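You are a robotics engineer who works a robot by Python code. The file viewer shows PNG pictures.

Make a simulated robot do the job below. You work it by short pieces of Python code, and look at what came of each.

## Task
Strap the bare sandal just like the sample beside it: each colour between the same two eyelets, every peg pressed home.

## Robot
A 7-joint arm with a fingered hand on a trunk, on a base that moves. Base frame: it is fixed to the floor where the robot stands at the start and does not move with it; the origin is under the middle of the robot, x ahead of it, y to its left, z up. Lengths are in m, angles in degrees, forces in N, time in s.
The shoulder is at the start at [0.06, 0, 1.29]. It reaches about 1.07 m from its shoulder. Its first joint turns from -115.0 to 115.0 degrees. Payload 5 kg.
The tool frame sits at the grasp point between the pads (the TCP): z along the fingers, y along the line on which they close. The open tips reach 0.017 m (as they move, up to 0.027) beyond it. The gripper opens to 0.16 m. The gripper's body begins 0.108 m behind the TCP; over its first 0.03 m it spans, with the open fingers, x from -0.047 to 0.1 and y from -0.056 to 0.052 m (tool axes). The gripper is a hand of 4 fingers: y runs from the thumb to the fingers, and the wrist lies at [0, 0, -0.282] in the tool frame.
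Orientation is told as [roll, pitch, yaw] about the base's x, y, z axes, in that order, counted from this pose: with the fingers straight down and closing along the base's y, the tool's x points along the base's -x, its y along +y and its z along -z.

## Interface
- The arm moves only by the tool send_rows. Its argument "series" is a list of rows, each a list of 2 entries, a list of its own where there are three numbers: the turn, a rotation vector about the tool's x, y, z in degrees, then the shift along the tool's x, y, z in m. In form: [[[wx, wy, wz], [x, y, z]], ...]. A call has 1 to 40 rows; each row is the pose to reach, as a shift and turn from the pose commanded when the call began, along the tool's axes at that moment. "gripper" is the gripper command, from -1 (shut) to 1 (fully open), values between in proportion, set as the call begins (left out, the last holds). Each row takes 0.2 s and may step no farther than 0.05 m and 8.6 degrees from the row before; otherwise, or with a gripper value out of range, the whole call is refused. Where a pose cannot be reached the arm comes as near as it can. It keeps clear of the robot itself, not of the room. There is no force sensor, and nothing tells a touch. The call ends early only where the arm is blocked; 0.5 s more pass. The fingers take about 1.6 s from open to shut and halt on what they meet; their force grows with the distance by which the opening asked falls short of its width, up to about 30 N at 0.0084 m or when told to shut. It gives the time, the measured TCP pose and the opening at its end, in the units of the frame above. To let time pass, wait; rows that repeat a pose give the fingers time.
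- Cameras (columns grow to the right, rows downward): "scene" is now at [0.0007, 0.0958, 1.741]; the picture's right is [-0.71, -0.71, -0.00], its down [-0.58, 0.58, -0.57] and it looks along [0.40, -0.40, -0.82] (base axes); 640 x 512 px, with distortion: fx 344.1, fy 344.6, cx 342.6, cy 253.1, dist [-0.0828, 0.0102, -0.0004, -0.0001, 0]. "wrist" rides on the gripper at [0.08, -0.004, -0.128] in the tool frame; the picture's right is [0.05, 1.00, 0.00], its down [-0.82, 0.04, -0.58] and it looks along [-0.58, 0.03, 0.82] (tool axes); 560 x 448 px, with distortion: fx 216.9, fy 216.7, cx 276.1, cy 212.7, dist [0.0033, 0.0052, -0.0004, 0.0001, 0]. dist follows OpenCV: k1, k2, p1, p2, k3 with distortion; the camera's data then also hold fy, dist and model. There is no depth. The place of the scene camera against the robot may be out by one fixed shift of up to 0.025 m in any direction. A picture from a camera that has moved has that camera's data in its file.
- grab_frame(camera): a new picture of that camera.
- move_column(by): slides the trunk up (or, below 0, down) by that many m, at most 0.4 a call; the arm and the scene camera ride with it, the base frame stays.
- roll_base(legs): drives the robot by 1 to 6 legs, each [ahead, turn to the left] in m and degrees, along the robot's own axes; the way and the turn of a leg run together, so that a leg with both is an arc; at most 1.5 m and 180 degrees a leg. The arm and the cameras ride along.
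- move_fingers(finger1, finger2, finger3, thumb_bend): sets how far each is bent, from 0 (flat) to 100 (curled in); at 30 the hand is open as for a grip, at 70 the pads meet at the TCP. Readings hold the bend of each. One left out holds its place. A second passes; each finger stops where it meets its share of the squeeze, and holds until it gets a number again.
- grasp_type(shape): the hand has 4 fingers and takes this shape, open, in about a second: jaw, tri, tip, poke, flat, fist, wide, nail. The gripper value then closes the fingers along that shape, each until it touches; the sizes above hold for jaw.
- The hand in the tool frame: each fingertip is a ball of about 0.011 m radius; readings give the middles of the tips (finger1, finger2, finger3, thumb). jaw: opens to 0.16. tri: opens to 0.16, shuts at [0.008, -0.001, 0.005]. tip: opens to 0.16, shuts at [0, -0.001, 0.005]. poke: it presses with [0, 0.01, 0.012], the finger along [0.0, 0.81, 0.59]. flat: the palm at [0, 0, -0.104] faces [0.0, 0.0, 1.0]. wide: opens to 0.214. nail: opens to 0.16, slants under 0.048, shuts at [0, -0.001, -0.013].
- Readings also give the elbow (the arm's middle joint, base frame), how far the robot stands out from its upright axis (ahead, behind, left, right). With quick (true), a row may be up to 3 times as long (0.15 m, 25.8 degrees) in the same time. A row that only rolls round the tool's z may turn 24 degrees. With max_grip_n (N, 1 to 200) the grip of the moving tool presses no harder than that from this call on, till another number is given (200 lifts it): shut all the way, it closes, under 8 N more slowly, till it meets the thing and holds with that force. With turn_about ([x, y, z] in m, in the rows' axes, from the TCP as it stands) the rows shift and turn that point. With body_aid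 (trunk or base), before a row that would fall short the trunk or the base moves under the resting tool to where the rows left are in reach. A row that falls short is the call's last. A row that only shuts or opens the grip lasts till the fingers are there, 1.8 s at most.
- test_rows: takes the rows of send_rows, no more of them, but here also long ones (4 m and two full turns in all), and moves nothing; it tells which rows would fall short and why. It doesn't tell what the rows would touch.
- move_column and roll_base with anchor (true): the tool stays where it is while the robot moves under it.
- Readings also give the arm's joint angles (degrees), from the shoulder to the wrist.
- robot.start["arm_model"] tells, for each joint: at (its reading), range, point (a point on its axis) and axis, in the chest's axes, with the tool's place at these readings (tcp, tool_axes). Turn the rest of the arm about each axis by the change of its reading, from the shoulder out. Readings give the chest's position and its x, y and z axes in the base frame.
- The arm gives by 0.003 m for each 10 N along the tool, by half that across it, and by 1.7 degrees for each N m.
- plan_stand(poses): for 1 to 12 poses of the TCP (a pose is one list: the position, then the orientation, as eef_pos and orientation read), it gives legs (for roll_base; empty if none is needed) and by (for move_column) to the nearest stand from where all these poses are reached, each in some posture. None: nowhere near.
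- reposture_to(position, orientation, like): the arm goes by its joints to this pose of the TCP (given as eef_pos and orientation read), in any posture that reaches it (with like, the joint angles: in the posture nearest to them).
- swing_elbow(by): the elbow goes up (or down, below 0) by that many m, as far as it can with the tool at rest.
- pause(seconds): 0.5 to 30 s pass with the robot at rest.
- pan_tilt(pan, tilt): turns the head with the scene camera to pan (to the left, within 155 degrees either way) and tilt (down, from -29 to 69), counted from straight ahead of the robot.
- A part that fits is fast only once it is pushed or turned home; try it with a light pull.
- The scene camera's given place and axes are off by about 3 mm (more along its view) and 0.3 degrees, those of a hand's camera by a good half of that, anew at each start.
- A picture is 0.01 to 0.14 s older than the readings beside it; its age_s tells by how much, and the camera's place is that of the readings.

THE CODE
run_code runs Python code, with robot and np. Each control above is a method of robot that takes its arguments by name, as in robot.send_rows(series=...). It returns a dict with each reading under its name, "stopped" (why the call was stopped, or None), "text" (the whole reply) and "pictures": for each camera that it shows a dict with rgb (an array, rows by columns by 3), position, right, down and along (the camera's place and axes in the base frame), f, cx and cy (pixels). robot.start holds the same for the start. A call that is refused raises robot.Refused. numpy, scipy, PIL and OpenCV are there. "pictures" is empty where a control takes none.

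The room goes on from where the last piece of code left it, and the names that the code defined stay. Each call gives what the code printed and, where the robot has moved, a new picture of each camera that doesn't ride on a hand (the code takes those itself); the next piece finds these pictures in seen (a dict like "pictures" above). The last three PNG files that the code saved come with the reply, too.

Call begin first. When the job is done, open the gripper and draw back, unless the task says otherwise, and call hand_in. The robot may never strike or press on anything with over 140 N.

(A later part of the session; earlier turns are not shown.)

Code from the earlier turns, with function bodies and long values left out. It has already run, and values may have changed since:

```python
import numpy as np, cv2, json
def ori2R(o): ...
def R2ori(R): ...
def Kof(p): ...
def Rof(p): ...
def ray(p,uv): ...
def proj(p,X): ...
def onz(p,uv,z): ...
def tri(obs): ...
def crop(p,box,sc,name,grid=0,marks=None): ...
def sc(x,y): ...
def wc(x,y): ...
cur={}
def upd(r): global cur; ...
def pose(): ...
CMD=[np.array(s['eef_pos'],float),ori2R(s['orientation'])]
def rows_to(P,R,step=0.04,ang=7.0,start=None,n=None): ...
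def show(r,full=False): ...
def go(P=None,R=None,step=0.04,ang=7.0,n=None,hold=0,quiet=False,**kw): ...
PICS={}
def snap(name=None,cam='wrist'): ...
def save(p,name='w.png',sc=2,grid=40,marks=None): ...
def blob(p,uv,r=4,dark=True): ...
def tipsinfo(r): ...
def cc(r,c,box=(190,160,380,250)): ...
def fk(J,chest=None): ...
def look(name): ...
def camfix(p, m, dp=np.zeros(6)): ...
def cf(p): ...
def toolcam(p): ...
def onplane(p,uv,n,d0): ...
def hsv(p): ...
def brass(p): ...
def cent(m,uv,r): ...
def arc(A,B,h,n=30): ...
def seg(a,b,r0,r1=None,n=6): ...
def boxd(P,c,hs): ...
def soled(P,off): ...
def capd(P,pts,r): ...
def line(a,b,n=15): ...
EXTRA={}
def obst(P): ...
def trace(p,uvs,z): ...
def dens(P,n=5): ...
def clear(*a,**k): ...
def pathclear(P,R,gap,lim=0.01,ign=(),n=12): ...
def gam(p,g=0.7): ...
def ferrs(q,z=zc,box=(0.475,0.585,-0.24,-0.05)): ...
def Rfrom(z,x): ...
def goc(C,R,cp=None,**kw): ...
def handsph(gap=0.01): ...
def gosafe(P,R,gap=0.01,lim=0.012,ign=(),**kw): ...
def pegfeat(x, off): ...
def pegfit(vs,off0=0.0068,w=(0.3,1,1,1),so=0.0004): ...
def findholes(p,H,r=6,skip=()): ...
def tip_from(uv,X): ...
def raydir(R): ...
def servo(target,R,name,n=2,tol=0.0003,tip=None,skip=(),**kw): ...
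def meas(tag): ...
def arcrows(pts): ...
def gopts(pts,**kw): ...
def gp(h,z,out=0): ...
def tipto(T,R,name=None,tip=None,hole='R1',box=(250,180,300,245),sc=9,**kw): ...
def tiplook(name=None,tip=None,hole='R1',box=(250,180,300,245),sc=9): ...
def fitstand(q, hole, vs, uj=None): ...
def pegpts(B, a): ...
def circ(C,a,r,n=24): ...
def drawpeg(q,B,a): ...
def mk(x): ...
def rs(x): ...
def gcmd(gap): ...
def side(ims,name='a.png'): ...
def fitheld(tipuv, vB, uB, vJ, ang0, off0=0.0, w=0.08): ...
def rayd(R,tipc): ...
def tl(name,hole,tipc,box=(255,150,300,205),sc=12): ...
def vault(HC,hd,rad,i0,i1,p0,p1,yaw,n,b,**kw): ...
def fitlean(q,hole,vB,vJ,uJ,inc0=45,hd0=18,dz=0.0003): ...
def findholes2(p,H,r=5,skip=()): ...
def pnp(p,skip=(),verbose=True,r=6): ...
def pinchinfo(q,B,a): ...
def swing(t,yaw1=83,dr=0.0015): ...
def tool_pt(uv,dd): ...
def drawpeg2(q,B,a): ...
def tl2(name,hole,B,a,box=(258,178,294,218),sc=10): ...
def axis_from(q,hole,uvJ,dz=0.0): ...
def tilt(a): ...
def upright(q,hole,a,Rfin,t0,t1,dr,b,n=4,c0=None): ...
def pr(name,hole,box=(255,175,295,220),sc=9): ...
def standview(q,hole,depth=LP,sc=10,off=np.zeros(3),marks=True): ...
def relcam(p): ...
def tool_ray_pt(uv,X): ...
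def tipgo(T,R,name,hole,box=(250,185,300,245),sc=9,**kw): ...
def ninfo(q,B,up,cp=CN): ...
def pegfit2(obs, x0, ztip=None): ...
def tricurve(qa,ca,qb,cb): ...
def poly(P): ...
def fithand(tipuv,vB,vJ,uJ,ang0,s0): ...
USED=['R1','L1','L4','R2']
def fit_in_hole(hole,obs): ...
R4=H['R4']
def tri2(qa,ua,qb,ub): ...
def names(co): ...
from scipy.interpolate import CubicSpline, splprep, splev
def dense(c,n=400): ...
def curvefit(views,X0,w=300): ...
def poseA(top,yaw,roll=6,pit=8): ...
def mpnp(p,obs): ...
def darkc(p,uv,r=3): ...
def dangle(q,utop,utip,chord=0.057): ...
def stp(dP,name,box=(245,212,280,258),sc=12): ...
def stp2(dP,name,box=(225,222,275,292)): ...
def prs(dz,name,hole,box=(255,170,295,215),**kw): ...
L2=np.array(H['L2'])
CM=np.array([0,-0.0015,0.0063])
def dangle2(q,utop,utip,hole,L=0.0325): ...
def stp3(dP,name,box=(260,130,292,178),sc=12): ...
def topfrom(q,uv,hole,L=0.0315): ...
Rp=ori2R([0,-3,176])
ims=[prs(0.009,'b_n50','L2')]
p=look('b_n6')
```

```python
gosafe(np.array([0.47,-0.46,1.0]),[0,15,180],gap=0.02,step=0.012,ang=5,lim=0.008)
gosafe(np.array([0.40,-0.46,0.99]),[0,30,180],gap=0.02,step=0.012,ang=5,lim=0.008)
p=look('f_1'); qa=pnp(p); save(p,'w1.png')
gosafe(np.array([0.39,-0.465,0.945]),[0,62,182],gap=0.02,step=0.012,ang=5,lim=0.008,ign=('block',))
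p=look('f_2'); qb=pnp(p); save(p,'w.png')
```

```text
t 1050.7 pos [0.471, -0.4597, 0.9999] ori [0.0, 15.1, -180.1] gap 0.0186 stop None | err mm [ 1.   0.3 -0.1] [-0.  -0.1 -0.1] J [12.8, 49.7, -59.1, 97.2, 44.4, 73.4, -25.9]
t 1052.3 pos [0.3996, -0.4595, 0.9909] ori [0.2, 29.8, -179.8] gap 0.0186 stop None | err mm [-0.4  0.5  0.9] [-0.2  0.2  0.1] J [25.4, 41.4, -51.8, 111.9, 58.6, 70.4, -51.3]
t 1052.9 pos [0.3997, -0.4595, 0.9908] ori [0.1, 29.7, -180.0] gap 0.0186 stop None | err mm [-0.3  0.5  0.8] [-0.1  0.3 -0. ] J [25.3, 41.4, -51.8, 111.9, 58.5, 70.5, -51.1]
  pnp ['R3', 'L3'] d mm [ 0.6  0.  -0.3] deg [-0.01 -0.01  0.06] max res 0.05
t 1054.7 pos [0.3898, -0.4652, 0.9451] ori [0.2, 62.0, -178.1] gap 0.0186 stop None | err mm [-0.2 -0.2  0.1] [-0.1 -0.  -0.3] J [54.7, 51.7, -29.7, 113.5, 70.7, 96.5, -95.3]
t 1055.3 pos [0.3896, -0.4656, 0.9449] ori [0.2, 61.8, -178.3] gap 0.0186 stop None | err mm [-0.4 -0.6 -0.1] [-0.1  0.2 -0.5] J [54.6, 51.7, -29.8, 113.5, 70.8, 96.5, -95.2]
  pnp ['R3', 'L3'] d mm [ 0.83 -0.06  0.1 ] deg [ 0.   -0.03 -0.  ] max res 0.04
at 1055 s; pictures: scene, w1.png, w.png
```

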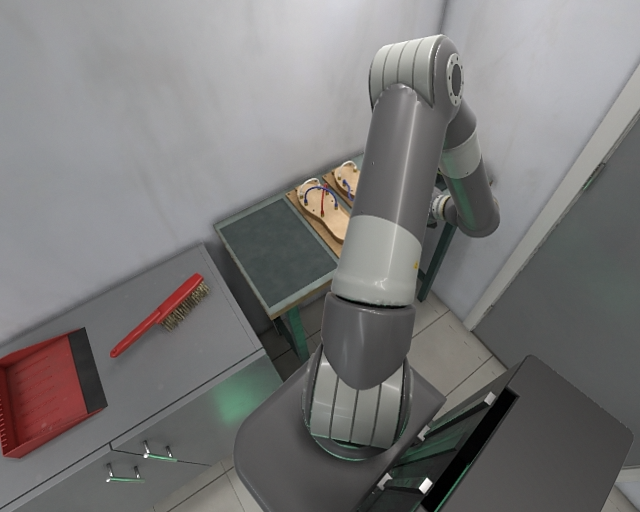

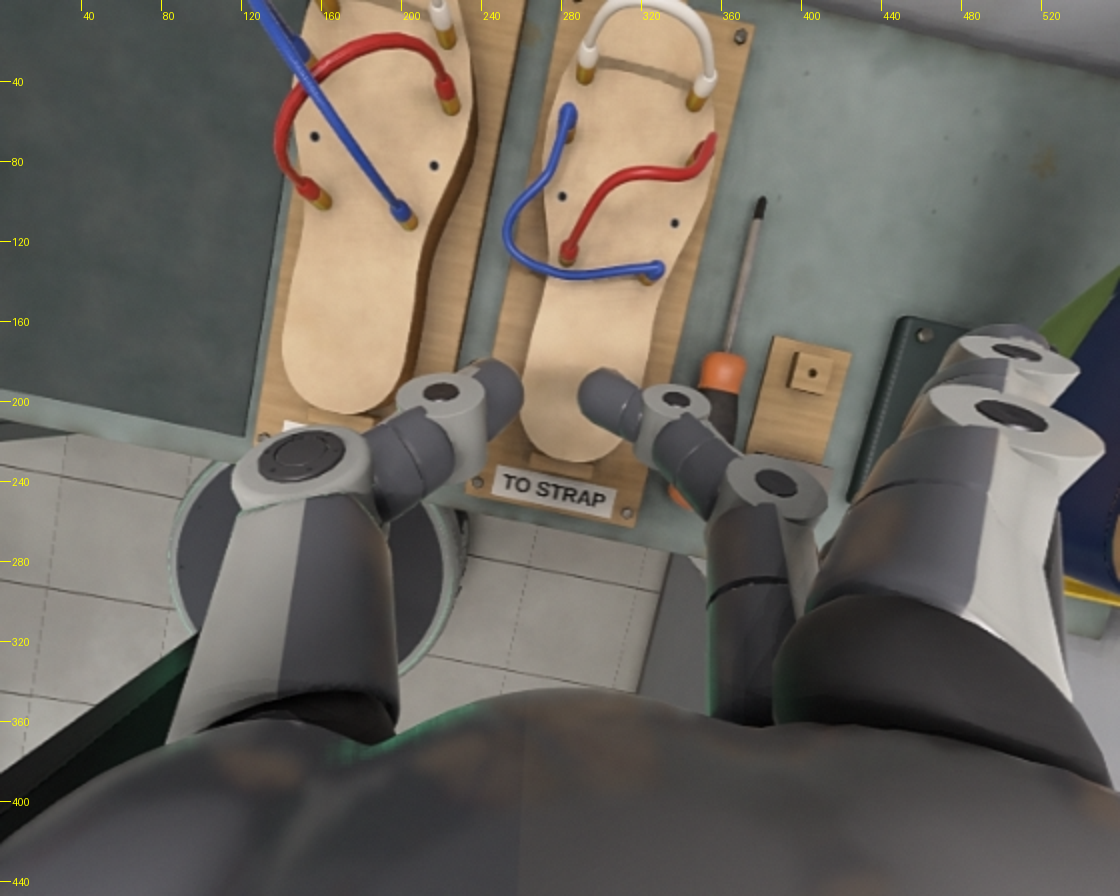

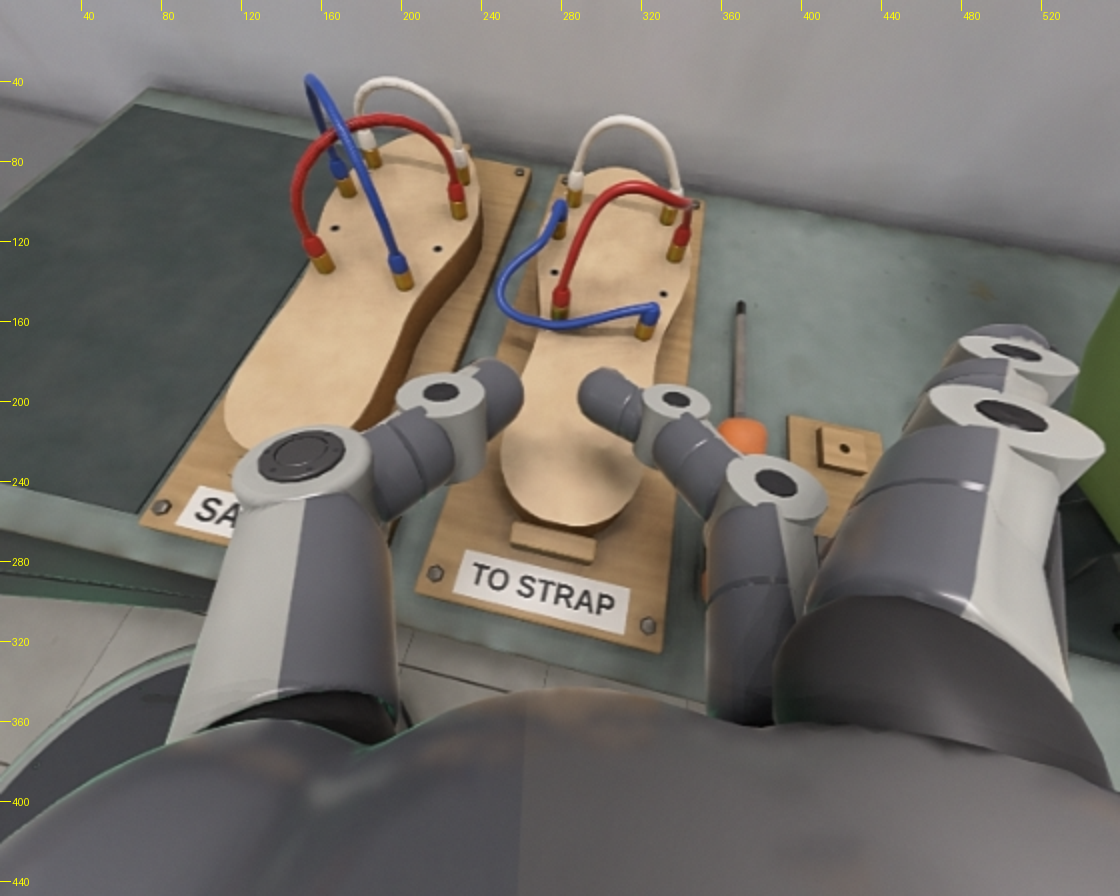

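```python
crop(gam(PICS['f_1'],0.7),(245,45,365,150),9,'c1.png',grid=10)
crop(gam(PICS['f_2'],0.7),(240,80,360,180),9,'c2.png',grid=10)
```

```text
at 1055 s; pictures: c1.png, c2.png
```

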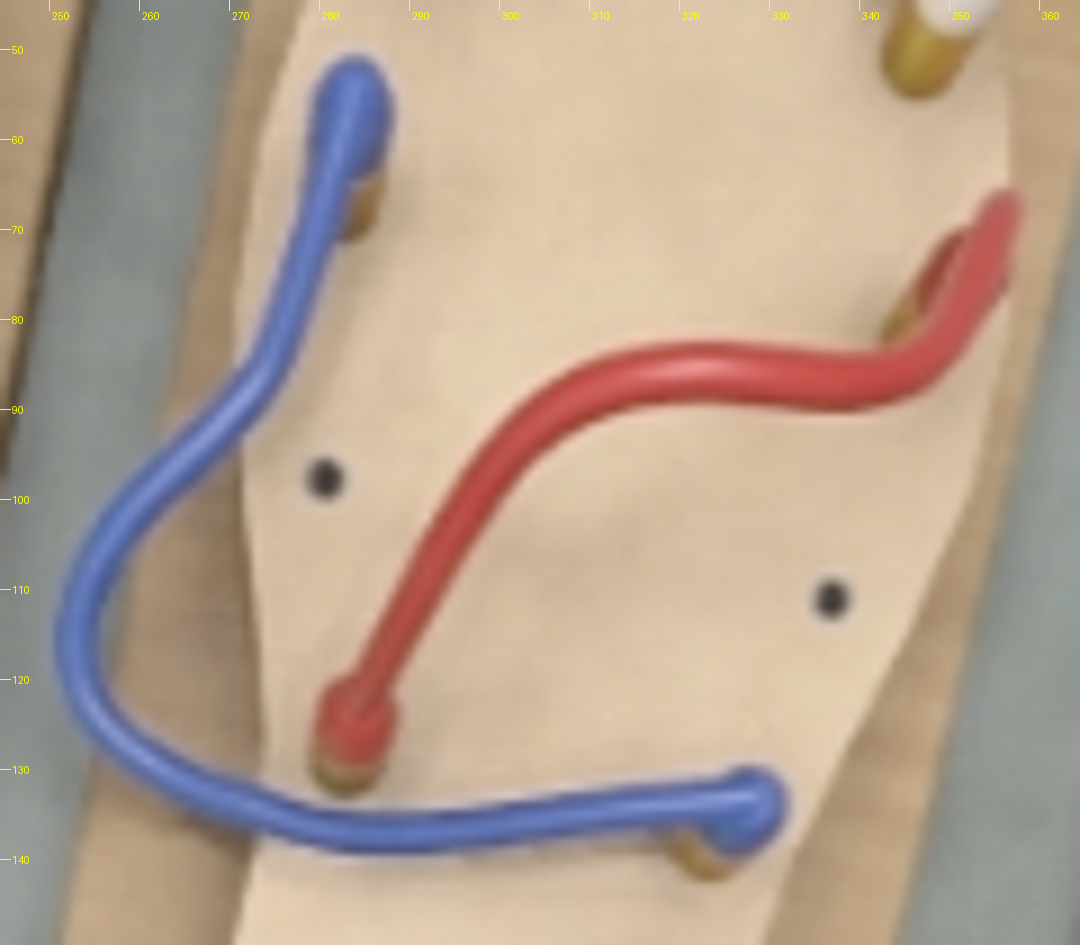

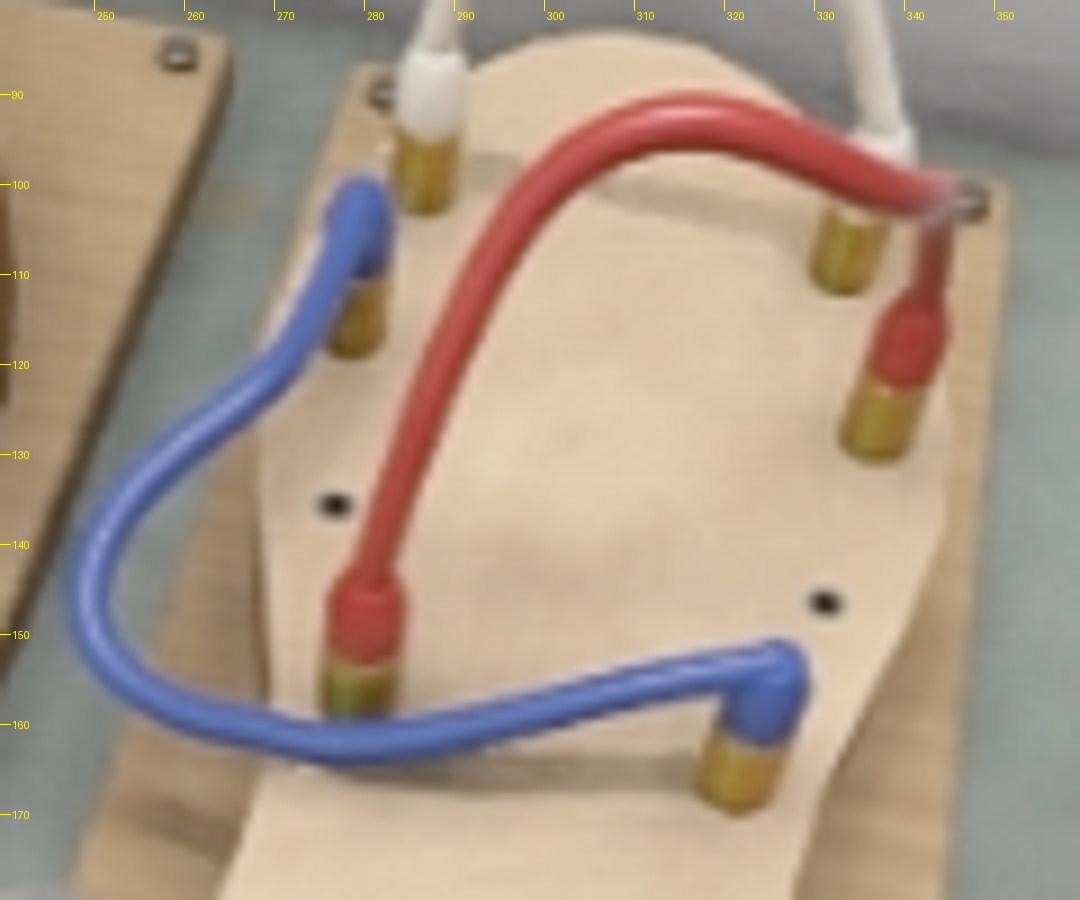

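```python
ca=np.array([(352,80),(335,150),(310,240),(285,320),(260,375),(215,430),(150,495),(100,565),(77,640),(92,710),(140,762),(220,802),(310,828),(400,833),(500,824),(620,810),(750,797)])/9+[244.5,44.5]
cb=np.array([(362,198),(340,250),(315,310),(285,360),(240,400),(180,445),(125,500),(93,560),(88,615),(115,670),(170,708),(250,732),(350,745),(460,730),(570,703),(680,678),(775,662)])/9+[239.5,79.5]
o_=tricurve(qa,ca,qb,cb); print(o_.round(4))
X0_=np.array([onz(qa,uv,z_) for uv,z_ in zip(ca,np.interp(np.linspace(0,1,len(ca)),[0,0.5,1],[0.909,0.893,0.909]))])
tck,_=splprep(X0_.T,s=1e-6); X0_=np.array(splev(np.linspace(0,1,25),tck)).T
Xc=curvefit([(qa,ca),(qb,cb)],X0_,w=600)
sl=np.r_[0,np.cumsum(np.linalg.norm(np.diff(Xc,axis=0),axis=1))]
print(np.c_[sl,Xc].round(4))
```

```text
[[ 0.5465 -0.4645  0.9056]
 [ 0.5383 -0.463   0.9067]
 [ 0.5293 -0.4606  0.9054]
 [ 0.5203 -0.4581  0.9058]
 [ 0.5138 -0.4556  0.9066]
 [ 0.5082 -0.4506  0.9052]
 [ 0.5016 -0.4434  0.9029]
 [ 0.495  -0.4374  0.8986]
 [ 0.4886 -0.4344  0.8917]
 [ 0.4793 -0.4368  0.8953]
 [ 0.4745 -0.4426  0.8917]
 [ 0.4703 -0.4527  0.8915]
 [ 0.4673 -0.464   0.8933]
 [ 0.4666 -0.4751  0.8962]
 [ 0.4672 -0.4868  0.9003]
 [ 0.4683 -0.5001  0.9054]
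 [ 0.4694 -0.5142  0.9096]]
max res 0.2
[[ 0.      0.5424 -0.4636  0.9059]
 [ 0.0086  0.5339 -0.4618  0.9059]
 [ 0.0164  0.5264 -0.46    0.9058]
 [ 0.0234  0.5197 -0.4579  0.9057]
 [ 0.0298  0.514  -0.4551  0.9055]
 [ 0.0359  0.5092 -0.4514  0.9051]
 [ 0.042   0.5049 -0.4471  0.9043]
 [ 0.0481  0.5008 -0.4427  0.9029]
 [ 0.054   0.4966 -0.439   0.901 ]
 [ 0.0596  0.4923 -0.4362  0.8987]
 [ 0.0648  0.4879 -0.4348  0.8963]
 [ 0.0697  0.4836 -0.435   0.8941]
 [ 0.0744  0.4796 -0.4369  0.8923]
 [ 0.0796  0.4761 -0.4406  0.8911]
 [ 0.0855  0.4731 -0.4457  0.8907]
 [ 0.0922  0.4706 -0.4519  0.8909]
 [ 0.0994  0.4687 -0.4588  0.8917]
 [ 0.1069  0.4673 -0.4659  0.8931]
 [ 0.1145  0.4667 -0.4732  0.8951]
 [ 0.1221  0.4668 -0.4804  0.8976]
 [ 0.1298  0.4673 -0.4875  0.9004]
 [ 0.1374  0.4679 -0.4945  0.9033]
 [ 0.1449  0.4684 -0.5015  0.9059]
 [ 0.1522  0.4689 -0.5085  0.9082]
 [ 0.1594  0.4694 -0.5155  0.9101]]
at 1055 s; pictures: none, as the robot has not moved
```

```python
EXTRA['blue']=(np.vstack([poly(Xc)]) if False else np.array(splev(np.linspace(0,1,80),splprep(Xc.T,s=0)[0])).T,0.003)
gosafe(np.array([0.38,-0.45,1.0]),[0,40,190],gap=0.02,step=0.015,ang=5,lim=0.008,ign=('block',))
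gosafe(np.array([0.38,-0.43,1.04]),[0,5,235],gap=0.02,step=0.015,ang=6,lim=0.008)
print(clear(CMD[0],CMD[1],0.16))
upd(robot.grasp_type(shape='poke')); upd(robot.pause(seconds=1.0)); tipsinfo(cur)
p=snap('pk0'); save(p,'w.png')
s=snap('s15','scene'); crop(gam(s,0.8),(320,110,450,240),8,'s.png',grid=10); print(cur['joint angles'])
```

```text
t 1056.8 pos [0.3817, -0.4509, 1.0001] ori [-0.3, 40.0, -170.4] gap 0.0186 stop None | err mm [ 1.7 -0.9  0.1] [ 0.2  0.  -0.2] J [38.0, 39.8, -44.1, 111.9, 54.5, 82.0, -70.4]
t 1059.2 pos [0.3815, -0.431, 1.04] ori [0.1, 4.6, -124.8] gap 0.0185 stop None | err mm [ 1.5 -1.   0. ] [-0.4  0.1  0.2] J [16.7, 36.6, -52.1, 100.9, 16.5, 73.7, -68.7]
[]
poke gap 0.0001 bend [81.0, 80.0, 80.0, 35.0] [[0.0299, 0.0148, -0.0393], [0.0005, 0.0146, -0.0388], [-0.0301, 0.0144, -0.039], [-0.0004, 0.0003, 0.0038]]
[16.7, 36.7, -52.1, 100.8, 16.5, 73.8, -68.7]
at 1062 s; pictures: scene, w.png, s.png
```

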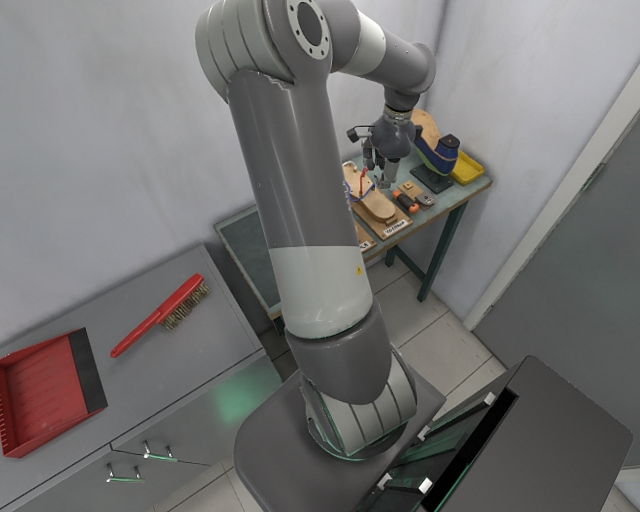

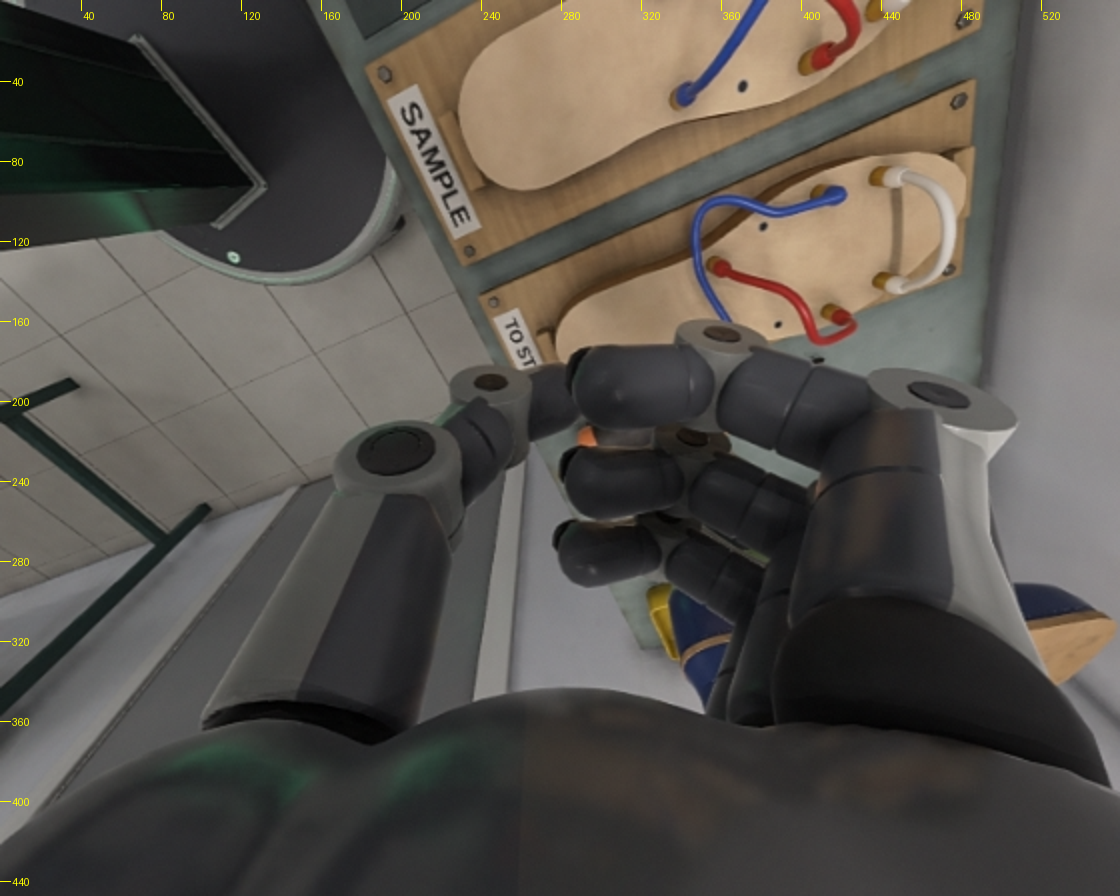

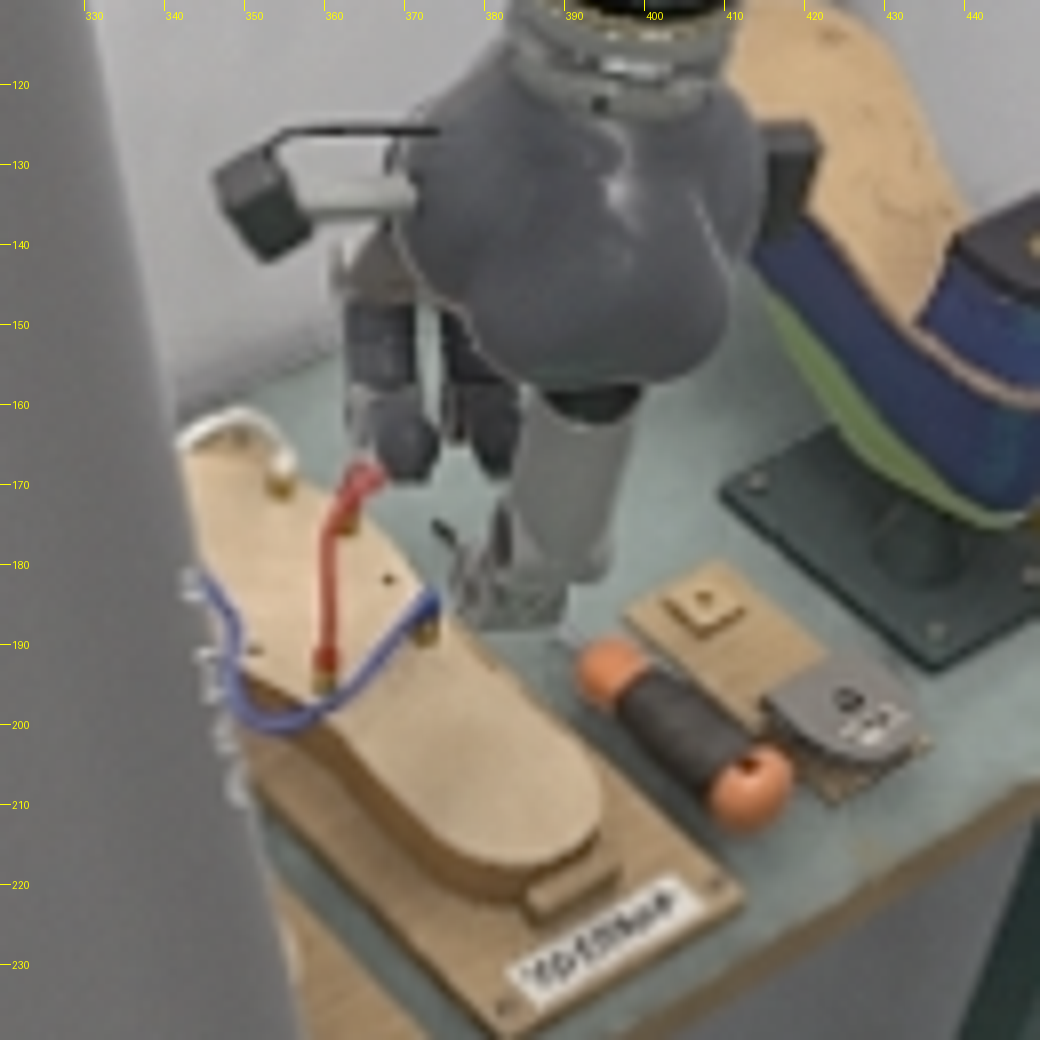

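```python
upd(robot.grasp_type(shape='tip')); go(CMD[0],CMD[1],n=1,hold=9,gripper=-0.85,max_grip_n=200,quiet=True); tipsinfo(cur)
q11=pnp(PICS['pk0'])
Xb=EXTRA.pop('blue')
cs=CubicSpline(sl,Xc)
best=[]
for s_ in (0.036,0.042,0.048,0.054,0.060,0.066,0.13,0.137):
    C=cs(s_); t_=cs(s_,1); t_/=np.linalg.norm(t_); rs=[]
    for yaw in range(-40,330,10):
        for pit in (-30,-15,0,15,30,45):
            for rol in (-20,-10,0,10,20):
                R=ori2R([rol,pit,yaw])
                if abs(R[:,1]@t_)>0.42: continue
                c=[x for x in clear(C-R@CM,R,0.011) if x[2] not in('cab',)]
                m=min([x[0]+(4 if x[2]=='sole' and x[1] in('th','f2') else 0)+(15 if x[2]=='block' else 0) for x in c]+[20])
                rs.append((round(m,1),rol,pit,yaw,round(np.degrees(np.arcsin(abs(R[:,1]@t_)))),c[:3]))
    rs.sort(key=lambda x:-x[0]); print(s_,C.round(3),t_.round(2))
    for r_ in rs[:3]: print('   ',r_)
```

```text
tip gap 0.0134 bend [3.0, 67.0, 1.0, 67.0] [[0.03, 0.1226, -0.0116], [-0.0002, 0.0166, 0.0055], [-0.03, 0.1249, -0.0147], [0.0001, -0.0185, 0.0042]]
  pnp ['R3', 'L3'] d mm [ 0.34  0.37 -0.42] deg [ 0.07 -0.    0.04] max res 0.06
0.036 [ 0.509 -0.451  0.905] [-0.73  0.67 -0.09]
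    (-1.3, -10, 15, 160, 24, [(-1.3, 'f2', 'red'), (1.2, 'f1', 'red'), (2.6, 'f2', 'sole')])
    (-2.7, 20, 0, 110, 24, [(-2.7, 'wrist', 'wall'), (-0.1, 'f2', 'red'), (1.2, 'th', 'sole')])
    (-2.7, 20, 15, 120, 20, [(-2.7, 'th', 'sstraps'), (0.9, 'f2', 'red'), (2.3, 'th', 'sole')])
0.042 [ 0.505 -0.447  0.904] [-0.67  0.72 -0.17]
    (2.3, 10, 15, 110, 23, [(2.3, 'f2', 'red'), (3.0, 'th', 'sstraps'), (5.4, 'th', 'sole')])
    (2.1, 20, 0, 110, 18, [(2.1, 'wrist', 'wall'), (2.6, 'f2', 'red'), (3.1, 'th', 'sole')])
    (1.6, 20, 15, 110, 23, [(1.6, 'th', 'sstraps'), (2.6, 'th', 'sole'), (5.1, 'f2', 'red')])
0.048 [ 0.501 -0.443  0.903] [-0.68  0.68 -0.27]
    (3.7, 20, 0, 110, 17, [(3.7, 'th', 'sstraps'), (4.7, 'f2', 'red'), (5.6, 'th', 'sole')])
    (3.0, 10, 0, 110, 21, [(3.0, 'f2', 'red'), (7.3, 'f2', 'sole'), (7.6, 'th', 'sole')])
    (1.3, 0, 0, 110, 24, [(1.3, 'f2', 'red'), (4.2, 'f2', 'sole'), (7.5, 'f1', 'sole')])
0.054 [ 0.497 -0.439  0.901] [-0.73  0.57 -0.37]
    (2.3, 10, -15, 110, 23, [(2.3, 'f2', 'red'), (6.5, 'f2', 'sole'), (9.9, 'th', 'sole')])
    (0.8, 0, 0, 120, 20, [(0.8, 'f2', 'red'), (2.8, 'f2', 'sole'), (4.2, 'th', 'sstraps')])
    (-1.2, 20, 0, 110, 20, [(-1.2, 'th', 'sstraps'), (7.5, 'f2', 'red'), (8.2, 'th', 'sole')])
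0.06 [ 0.492 -0.436  0.899] [-0.81  0.38 -0.44]
    (0.0, 10, -15, 120, 24, [(0.0, 'th', 'sstraps'), (1.2, 'f2', 'red'), (4.4, 'f2', 'sole')])
    (-3.4, 0, 0, 130, 22, [(-3.4, 'th', 'sstraps'), (0.2, 'f2', 'red'), (0.8, 'f2', 'sole')])
    (-4.6, 0, -15, 130, 22, [(-4.6, 'f2', 'red'), (0.7, 'f1', 'sole'), (0.8, 'f2', 'sole')])
0.066 [ 0.487 -0.435  0.896] [-0.88  0.05 -0.47]
    (-1.8, 10, 0, 30, 23, [(-5.8, 'th', 'sole'), (5.1, 'th', 'red'), (8.1, 'f3', 'sstraps')])
    (-2.6, 20, 0, 40, 24, [(-6.6, 'th', 'sole'), (12.1, 'th', 'red'), (13.1, 'th', 'white')])
    (-3.1, 10, 45, 170, 9, [(-3.1, 'f2', 'red'), (-2.3, 'f3', 'sole'), (-1.3, 'f2', 'sole')])
0.13 [ 0.467 -0.488  0.901] [ 0.07 -0.92  0.38]
    (2.2, 10, 15, 70, 21, [(-1.8, 'th', 'sole'), (4.1, 'f2', 'sole'), (7.8, 'th', 'red')])
    (2.2, 10, 30, 70, 23, [(-1.8, 'th', 'sole'), (3.8, 'f2', 'sole'), (7.2, 'th', 'red')])
    (2.2, 10, 0, 80, 9, [(-1.8, 'th', 'sole'), (4.3, 'f2', 'sole'), (6.5, 'th', 'red')])
0.137 [ 0.468 -0.494  0.903] [ 0.08 -0.93  0.37]
    (4.9, 10, 30, 70, 24, [(0.9, 'th', 'sole'), (6.4, 'f2', 'sole'), (8.2, 'th', 'white')])
    (4.9, 10, 30, 80, 15, [(0.9, 'th', 'sole'), (6.3, 'th', 'red'), (6.4, 'f2', 'sole')])
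    (4.8, 10, 15, 80, 12, [(0.8, 'th', 'sole'), (6.8, 'f2', 'sole'), (7.4, 'th', 'red')])
at 1068 s; pictures: scene
```

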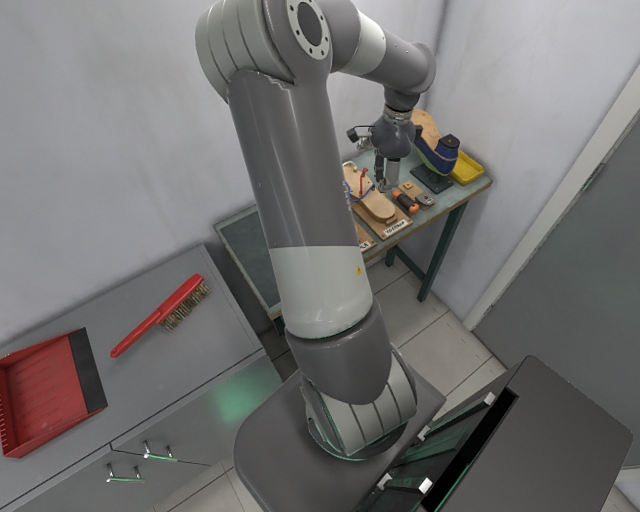

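```python
Aa=R4+[0,0,0.0205]; Bb=L2+[0,0,0.0195]
eu=(Bb-Aa)/np.linalg.norm(Bb-Aa); ew=np.cross([0,0,1],eu); ew/=np.linalg.norm(ew); eh=np.cross(eu,ew)
LC=(Xc-Aa)@np.c_[eu,ew,eh]; print(np.c_[sl,LC[:,0],np.hypot(LC[:,1],LC[:,2]),np.degrees(np.arctan2(LC[:,2],LC[:,1]))][::2].round(3))
def ballpos(phi,u=0.056,r=0.054,back=0.0135):
    f=np.radians(phi); return Aa+eu*u+ew*(r*np.cos(f)+back*np.sin(f))+eh*(r*np.sin(f)-back*np.cos(f))
def bestori(C,yaws,pits,rols,gap=0.004,top=2):
    rs=[]
    for yaw in yaws:
        for pit in pits:
            for rol in rols:
                R=ori2R([rol,pit,yaw]); c=[x for x in clear(C-R@CM,R,gap) if x[2]!='cab']
                rs.append((min([x[0]+(15 if x[2]=='block' else 0) for x in c]+[20])-0.02*(abs(pit)+abs(rol)),rol,pit,yaw,c[:4]))
    rs.sort(key=lambda x:-x[0]); return rs[:top]
for C in [np.array([0.484,-0.416,0.92]),np.array([0.484,-0.416,0.878]),np.array([0.484,-0.426,0.878]),np.array([0.484,-0.436,0.878])]+[ballpos(f) for f in (-5,10,30,50,70,90,105,120)]:
    print(C.round(4))
    for r_ in bestori(C,(70,80,90,100,110,125),(-10,0,10),(0,6,12)): print('    ',r_)
```

```text
[[ 0.00000e+00  8.90000e-02  2.00000e-03 -7.44470e+01]
 [ 1.60000e-02  7.80000e-02  1.30000e-02 -1.13110e+01]
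 [ 3.00000e-02  7.10000e-02  2.40000e-02 -7.02800e+00]
 [ 4.20000e-02  6.80000e-02  3.60000e-02 -6.64600e+00]
 [ 5.40000e-02  6.60000e-02  4.80000e-02 -9.01900e+00]
 [ 6.50000e-02  6.10000e-02  5.70000e-02 -1.24200e+01]
 [ 7.40000e-02  5.30000e-02  6.10000e-02 -1.55980e+01]
 [ 8.60000e-02  4.30000e-02  5.80000e-02 -1.81560e+01]
 [ 9.90000e-02  3.20000e-02  5.00000e-02 -2.01110e+01]
 [ 1.14000e-01  2.20000e-02  3.80000e-02 -2.10520e+01]
 [ 1.30000e-01  1.40000e-02  2.50000e-02 -1.96370e+01]
 [ 1.45000e-01  7.00000e-03  1.20000e-02 -1.48580e+01]
 [ 1.59000e-01 -0.00000e+00  1.00000e-03  1.08593e+02]]
[ 0.484 -0.416  0.92 ]
     (20.0, 0, 0, 70, [])
     (20.0, 0, 0, 80, [])
[ 0.484 -0.416  0.878]
     (2.58, 6, -10, 80, [(2.9, 'th', 'boards'), (3.5, 'f3', 'ssole'), (4.7, 'f1', 'sole'), (5.8, 'f2', 'boards')])
     (1.16, 12, 0, 70, [(1.4, 'th', 'boards'), (3.6, 'f3', 'ssole'), (7.3, 'f2', 'boards'), (9.1, 'th', 'bench')])
[ 0.484 -0.426  0.878]
     (1.38, 6, 10, 80, [(1.7, 'f3', 'ssole'), (2.9, 'th', 'boards'), (5.0, 'f1', 'sole'), (5.8, 'f2', 'boards')])
     (1.16, 12, 0, 70, [(1.4, 'th', 'boards'), (3.6, 'f3', 'ssole'), (3.9, 'th', 'sole'), (7.3, 'f2', 'boards')])
[ 0.484 -0.436  0.878]
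     (1.16, 12, 0, 90, [(1.4, 'th', 'boards'), (3.6, 'f1', 'sole'), (3.9, 'th', 'sole'), (7.1, 'f2', 'sole')])
     (1.16, 12, 0, 100, [(1.4, 'th', 'boards'), (2.8, 'th', 'sstraps'), (3.6, 'f1', 'sole'), (4.0, 'f2', 'sole')])
[ 0.4853 -0.44    0.8904]
     (1.46, 12, 0, 100, [(1.7, 'f2', 'sole'), (2.5, 'th', 'sole'), (10.0, 'th', 'sstraps'), (11.5, 'f2', 'red')])
     (1.36, 12, 10, 100, [(1.8, 'th', 'sstraps'), (2.2, 'f2', 'sole'), (2.4, 'th', 'sole'), (12.1, 'f2', 'red')])
[ 0.4837 -0.4375  0.9046]
     (11.58, 6, 0, 100, [(11.7, 'f2', 'sole'), (11.7, 'th', 'sole'), (14.3, 'f2', 'red'), (16.8, 'th', 'sstraps')])
     (11.18, 6, -10, 100, [(11.5, 'f2', 'sole'), (11.5, 'th', 'sole'), (13.8, 'f2', 'red'), (14.4, 'f1', 'sole')])
[ 0.485  -0.4391  0.9239]
     (18.7, 0, 10, 80, [(18.9, 'th', 'red'), (19.4, 'f2', 'red')])
     (18.6, 0, 0, 80, [(18.6, 'th', 'red'), (19.4, 'f2', 'red')])
[ 0.49   -0.4459  0.9412]
     (19.36, 12, 10, 90, [(19.8, 'f2', 'red'), (19.8, 'th', 'red')])
     (19.060000000000002, 12, 0, 90, [(19.3, 'f2', 'red'), (19.8, 'th', 'red')])
[ 0.498  -0.4573  0.9547]
     (15.280000000000001, 6, 0, 80, [(15.4, 'th', 'red'), (15.6, 'f2', 'red')])
     (15.18, 6, 10, 80, [(15.5, 'th', 'red'), (15.9, 'f2', 'red')])
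[ 0.5081 -0.4718  0.9625]
     (10.76, 12, 10, 70, [(11.2, 'f2', 'red'), (16.3, 'wrist', 'wall'), (16.9, 'th', 'red')])
     (10.66, 12, 0, 70, [(10.9, 'f2', 'red'), (17.0, 'th', 'red')])
[ 0.5164 -0.4836  0.9642]
     (7.66, 12, 0, 70, [(7.9, 'f2', 'red'), (17.1, 'wrist', 'wall')])
     (7.06, 12, -10, 70, [(7.5, 'f2', 'red')])
[ 0.5245 -0.4954  0.9621]
     (7.16, 12, 0, 125, [(7.4, 'f2', 'red'), (18.6, 'th', 'white')])
     (6.76, 12, 0, 70, [(7.0, 'f2', 'red'), (7.2, 'wrist', 'wall'), (12.9, 'th', 'white')])
at 1068 s; pictures: none, as the robot has not moved
```

```python
Rs=ori2R([12,0,88])
EXTRA['blue']=Xb
for C in [(0.484,-0.418,0.98),(0.484,-0.418,0.93),(0.484,-0.418,0.90),(0.484,-0.418,0.8805),(0.484,-0.428,0.8805),(0.484,-0.436,0.8805)]:
    print(C,clear(np.array(C)-Rs@CM,Rs,0.003)[:5])
gosafe(np.array([0.46,-0.44,1.03]),[6,0,160],gap=0.013,step=0.015,ang=7,lim=0.008)
gosafe(np.array([0.484,-0.418,1.0])-Rs@CM,Rs,gap=0.013,step=0.015,ang=7,lim=0.008,gripper=-0.965)
gosafe(np.array([0.484,-0.418,0.92])-Rs@CM,Rs,gap=0.003,step=0.01,lim=0.004)
p=look('u_0'); q=pnp(p); bq=q['P']-CMD[0]; print(bq); tipsinfo(cur); save(p,'w.png')
```

```text
(0.484, -0.418, 0.98) []
(0.484, -0.418, 0.93) [(16.2, 'th', 'sstraps'), (19.2, 'th', 'blue')]
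(0.484, -0.418, 0.9) [(2.4, 'th', 'blue'), (4.5, 'th', 'sstraps'), (9.7, 'f2', 'blue'), (15.9, 'th', 'ssole')]
(0.484, -0.418, 0.8805) [(-0.6, 'th', 'sstraps'), (4.0, 'th', 'boards'), (6.2, 'f1', 'sole'), (7.6, 'th', 'blue'), (9.2, 'f2', 'blue')]
(0.484, -0.428, 0.8805) [(1.5, 'f2', 'blue'), (1.5, 'th', 'blue'), (4.0, 'th', 'boards'), (6.1, 'f1', 'sole'), (9.1, 'th', 'sstraps')]
(0.484, -0.436, 0.8805) [(-3.3, 'f2', 'blue'), (-3.0, 'th', 'blue'), (3.3, 'th', 'sole'), (4.0, 'th', 'boards'), (6.1, 'f1', 'sole')]
t 1070.3 pos [0.461, -0.4404, 1.0297] ori [5.8, -0.2, 159.8] gap 0.0134 stop None | err mm [ 1.  -0.4 -0.3] [ 0.3  0.1 -0.2] J [-0.4, 57.3, -73.1, 93.1, 30.4, 81.7, 4.8]
t 1073.0 pos [0.4843, -0.4163, 1.0059] ori [12.0, 0.1, 88.0] gap 0.0001 stop None | err mm [ 0.5  1.7 -0.6] [-0.1  0.  -0. ] J [-0.2, 76.0, -85.3, 80.9, 28.3, 109.6, 67.1]
t 1075.0 pos [0.4851, -0.4182, 0.9259] ori [12.1, 0.0, 88.1] gap 0.0001 stop None | err mm [ 1.3 -0.2 -0.6] [0.  0.1 0.1] J [-0.2, 82.9, -82.7, 82.3, 37.4, 103.9, 69.2]
t 1075.6 pos [0.4852, -0.4178, 0.9263] ori [12.0, 0.1, 88.1] gap 0.0001 stop None | err mm [ 1.4  0.2 -0.2] [-0.1  0.   0.1] J [-0.2, 82.9, -82.7, 82.3, 37.5, 103.8, 69.2]
  pnp ['L3'] d mm [-1.43 -0.72 -0.12] deg [-0.01  0.02 -0.03] max res 0.01
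[-0.00125609 -0.00151779 -0.00020643]
tip gap 0.0001 bend [27.0, 71.0, 27.0, 71.0] [[0.03, 0.0954, 0.0054], [0.0, 0.0076, 0.0044], [-0.0299, 0.0944, 0.0047], [-0.0002, -0.009, 0.0031]]
at 1076 s; pictures: scene, w.png
```

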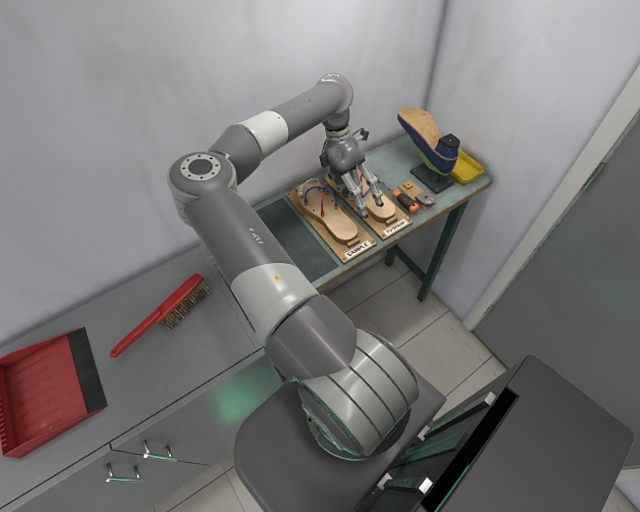

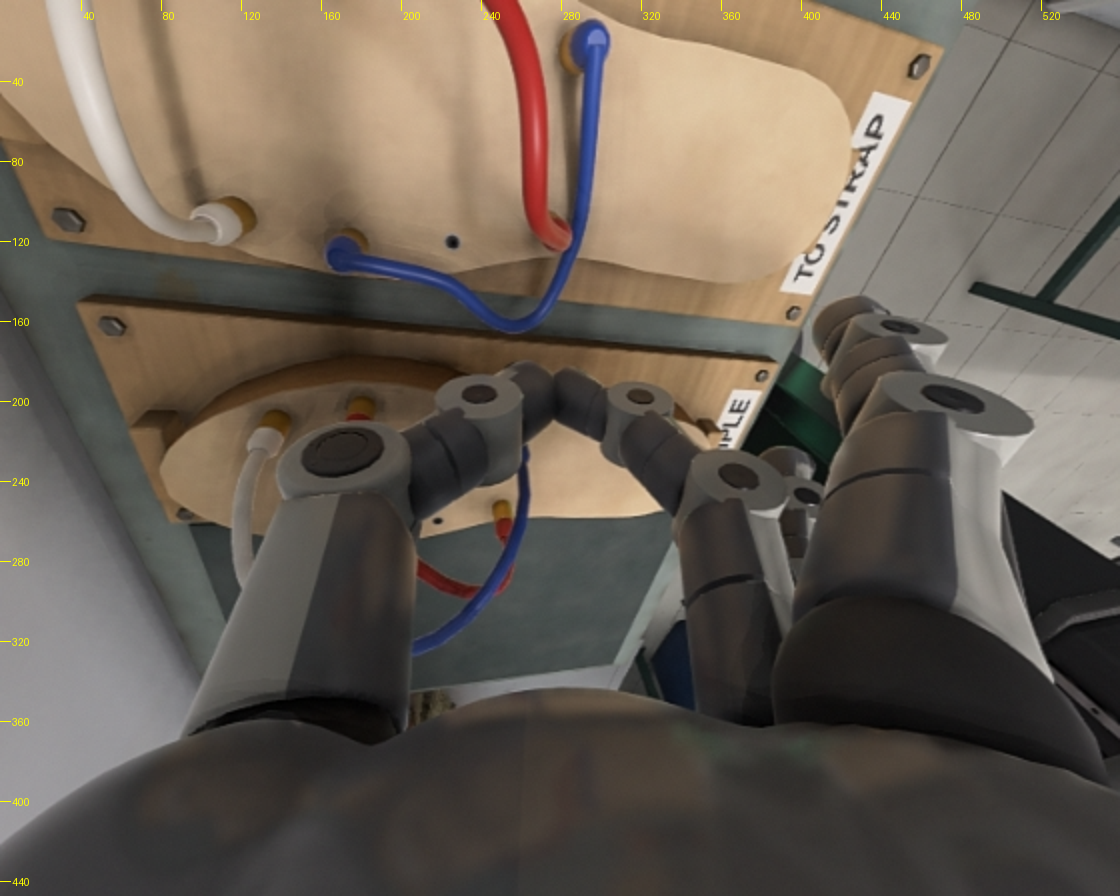

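```python
go(CMD[0],CMD[1],n=1,hold=4,gripper=-0.9,quiet=True); upd(robot.pause(seconds=0.5)); tipsinfo(cur)
Rs=ori2R([11,0,85])
for C in [(0.477,-0.420,0.92),(0.477,-0.420,0.90),(0.477,-0.420,0.89),(0.477,-0.421,0.8805),(0.478,-0.428,0.8805),(0.479,-0.434,0.8805),(0.481,-0.437,0.89),(0.483,-0.439,0.90)]:
    print(C,clear(np.array(C)-Rs@CM,Rs,0.008)[:6])
```

```text
tip gap 0.0082 bend [2.0, 68.0, 2.0, 68.0] [[0.0299, 0.1235, -0.0134], [0.0002, 0.015, 0.0064], [-0.0301, 0.1237, -0.0155], [0.0002, -0.0167, 0.0044]]
(0.477, -0.42, 0.92) [(9.3, 'th', 'blue'), (18.1, 'th', 'sstraps')]
(0.477, -0.42, 0.9) [(-1.7, 'th', 'blue'), (11.1, 'th', 'sstraps'), (14.5, 'f2', 'blue'), (19.9, 'th', 'ssole')]
(0.477, -0.42, 0.89) [(-0.3, 'th', 'blue'), (8.3, 'th', 'sstraps'), (12.2, 'f2', 'blue'), (13.3, 'th', 'boards'), (15.2, 'f1', 'sole'), (17.6, 'th', 'ssole')]
(0.477, -0.421, 0.8805) [(2.1, 'th', 'blue'), (3.8, 'th', 'boards'), (6.0, 'f1', 'sole'), (6.8, 'th', 'sstraps'), (9.9, 'f2', 'boards'), (11.5, 'th', 'bench')]
(0.478, -0.428, 0.8805) [(-2.0, 'th', 'blue'), (3.8, 'th', 'boards'), (4.4, 'f1', 'sole'), (7.1, 'f2', 'blue'), (9.9, 'f2', 'boards'), (10.2, 'th', 'sole')]
(0.479, -0.434, 0.8805) [(-5.1, 'th', 'blue'), (2.9, 'f2', 'blue'), (3.8, 'th', 'boards'), (4.2, 'th', 'sole'), (4.4, 'f1', 'sole'), (9.9, 'f2', 'boards')]
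(0.481, -0.437, 0.89) [(-9.0, 'th', 'blue'), (-1.7, 'f2', 'blue'), (1.8, 'th', 'sole'), (8.1, 'f2', 'sole'), (13.3, 'th', 'boards'), (13.9, 'f1', 'sole')]
(0.483, -0.439, 0.9) [(-13.5, 'th', 'blue'), (1.6, 'f2', 'blue'), (3.5, 'th', 'sole'), (11.3, 'f2', 'sole'), (17.4, 'f2', 'red'), (18.1, 'th', 'red')]
at 1078 s; pictures: scene
```

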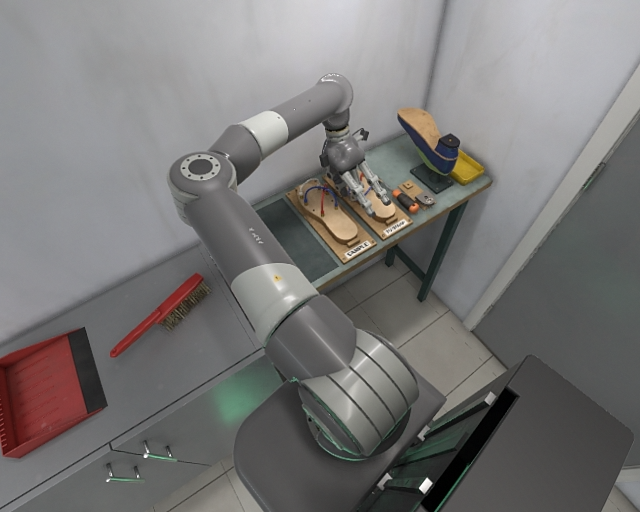

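```python
def cgo(C,R,step=0.003): go(np.array(C)-R@CM-bq,R,step=step,ang=3,quiet=True)
cgo((0.477,-0.4165,0.915),Rs); cgo((0.477,-0.4165,0.89),Rs); cgo((0.477,-0.420,0.8812),Rs)
p=look('u_1'); i1=crop(gam(p,0.7),(190,110,340,250),4,'c.png',grid=20)
cgo((0.480,-0.433,0.8815),Rs,0.002)
p=look('u_2'); i2=crop(gam(p,0.7),(190,110,340,250),4,'c.png',grid=20)
side([i1,i2],'a.png'); tipsinfo(cur)
s=snap('s16','scene'); crop(gam(s,0.8),(320,150,400,220),12,'s.png',grid=10)
```

```text
t 1082.8 pos [0.4785, -0.4194, 0.8871] ori [11.2, 0.0, 85.1] gap 0.0082 stop None | err mm [ 0.5 -0.9 -0.8] [0.  0.2 0.1] J [0.3, 86.7, -81.9, 83.2, 43.0, 102.3, 71.3]
t 1085.0 pos [0.4816, -0.4309, 0.8875] ori [11.2, 0.0, 85.1] gap 0.0082 stop None | err mm [ 0.6  0.6 -0.7] [0.  0.2 0.1] J [2.3, 86.8, -81.8, 80.6, 42.6, 102.6, 71.8]
tip gap 0.0082 bend [2.0, 68.0, 2.0, 68.0] [[0.0299, 0.1235, -0.0134], [0.0002, 0.015, 0.0064], [-0.0301, 0.1237, -0.0155], [0.0002, -0.0167, 0.0044]]
at 1085 s; pictures: scene, c.png, a.png, s.png
```

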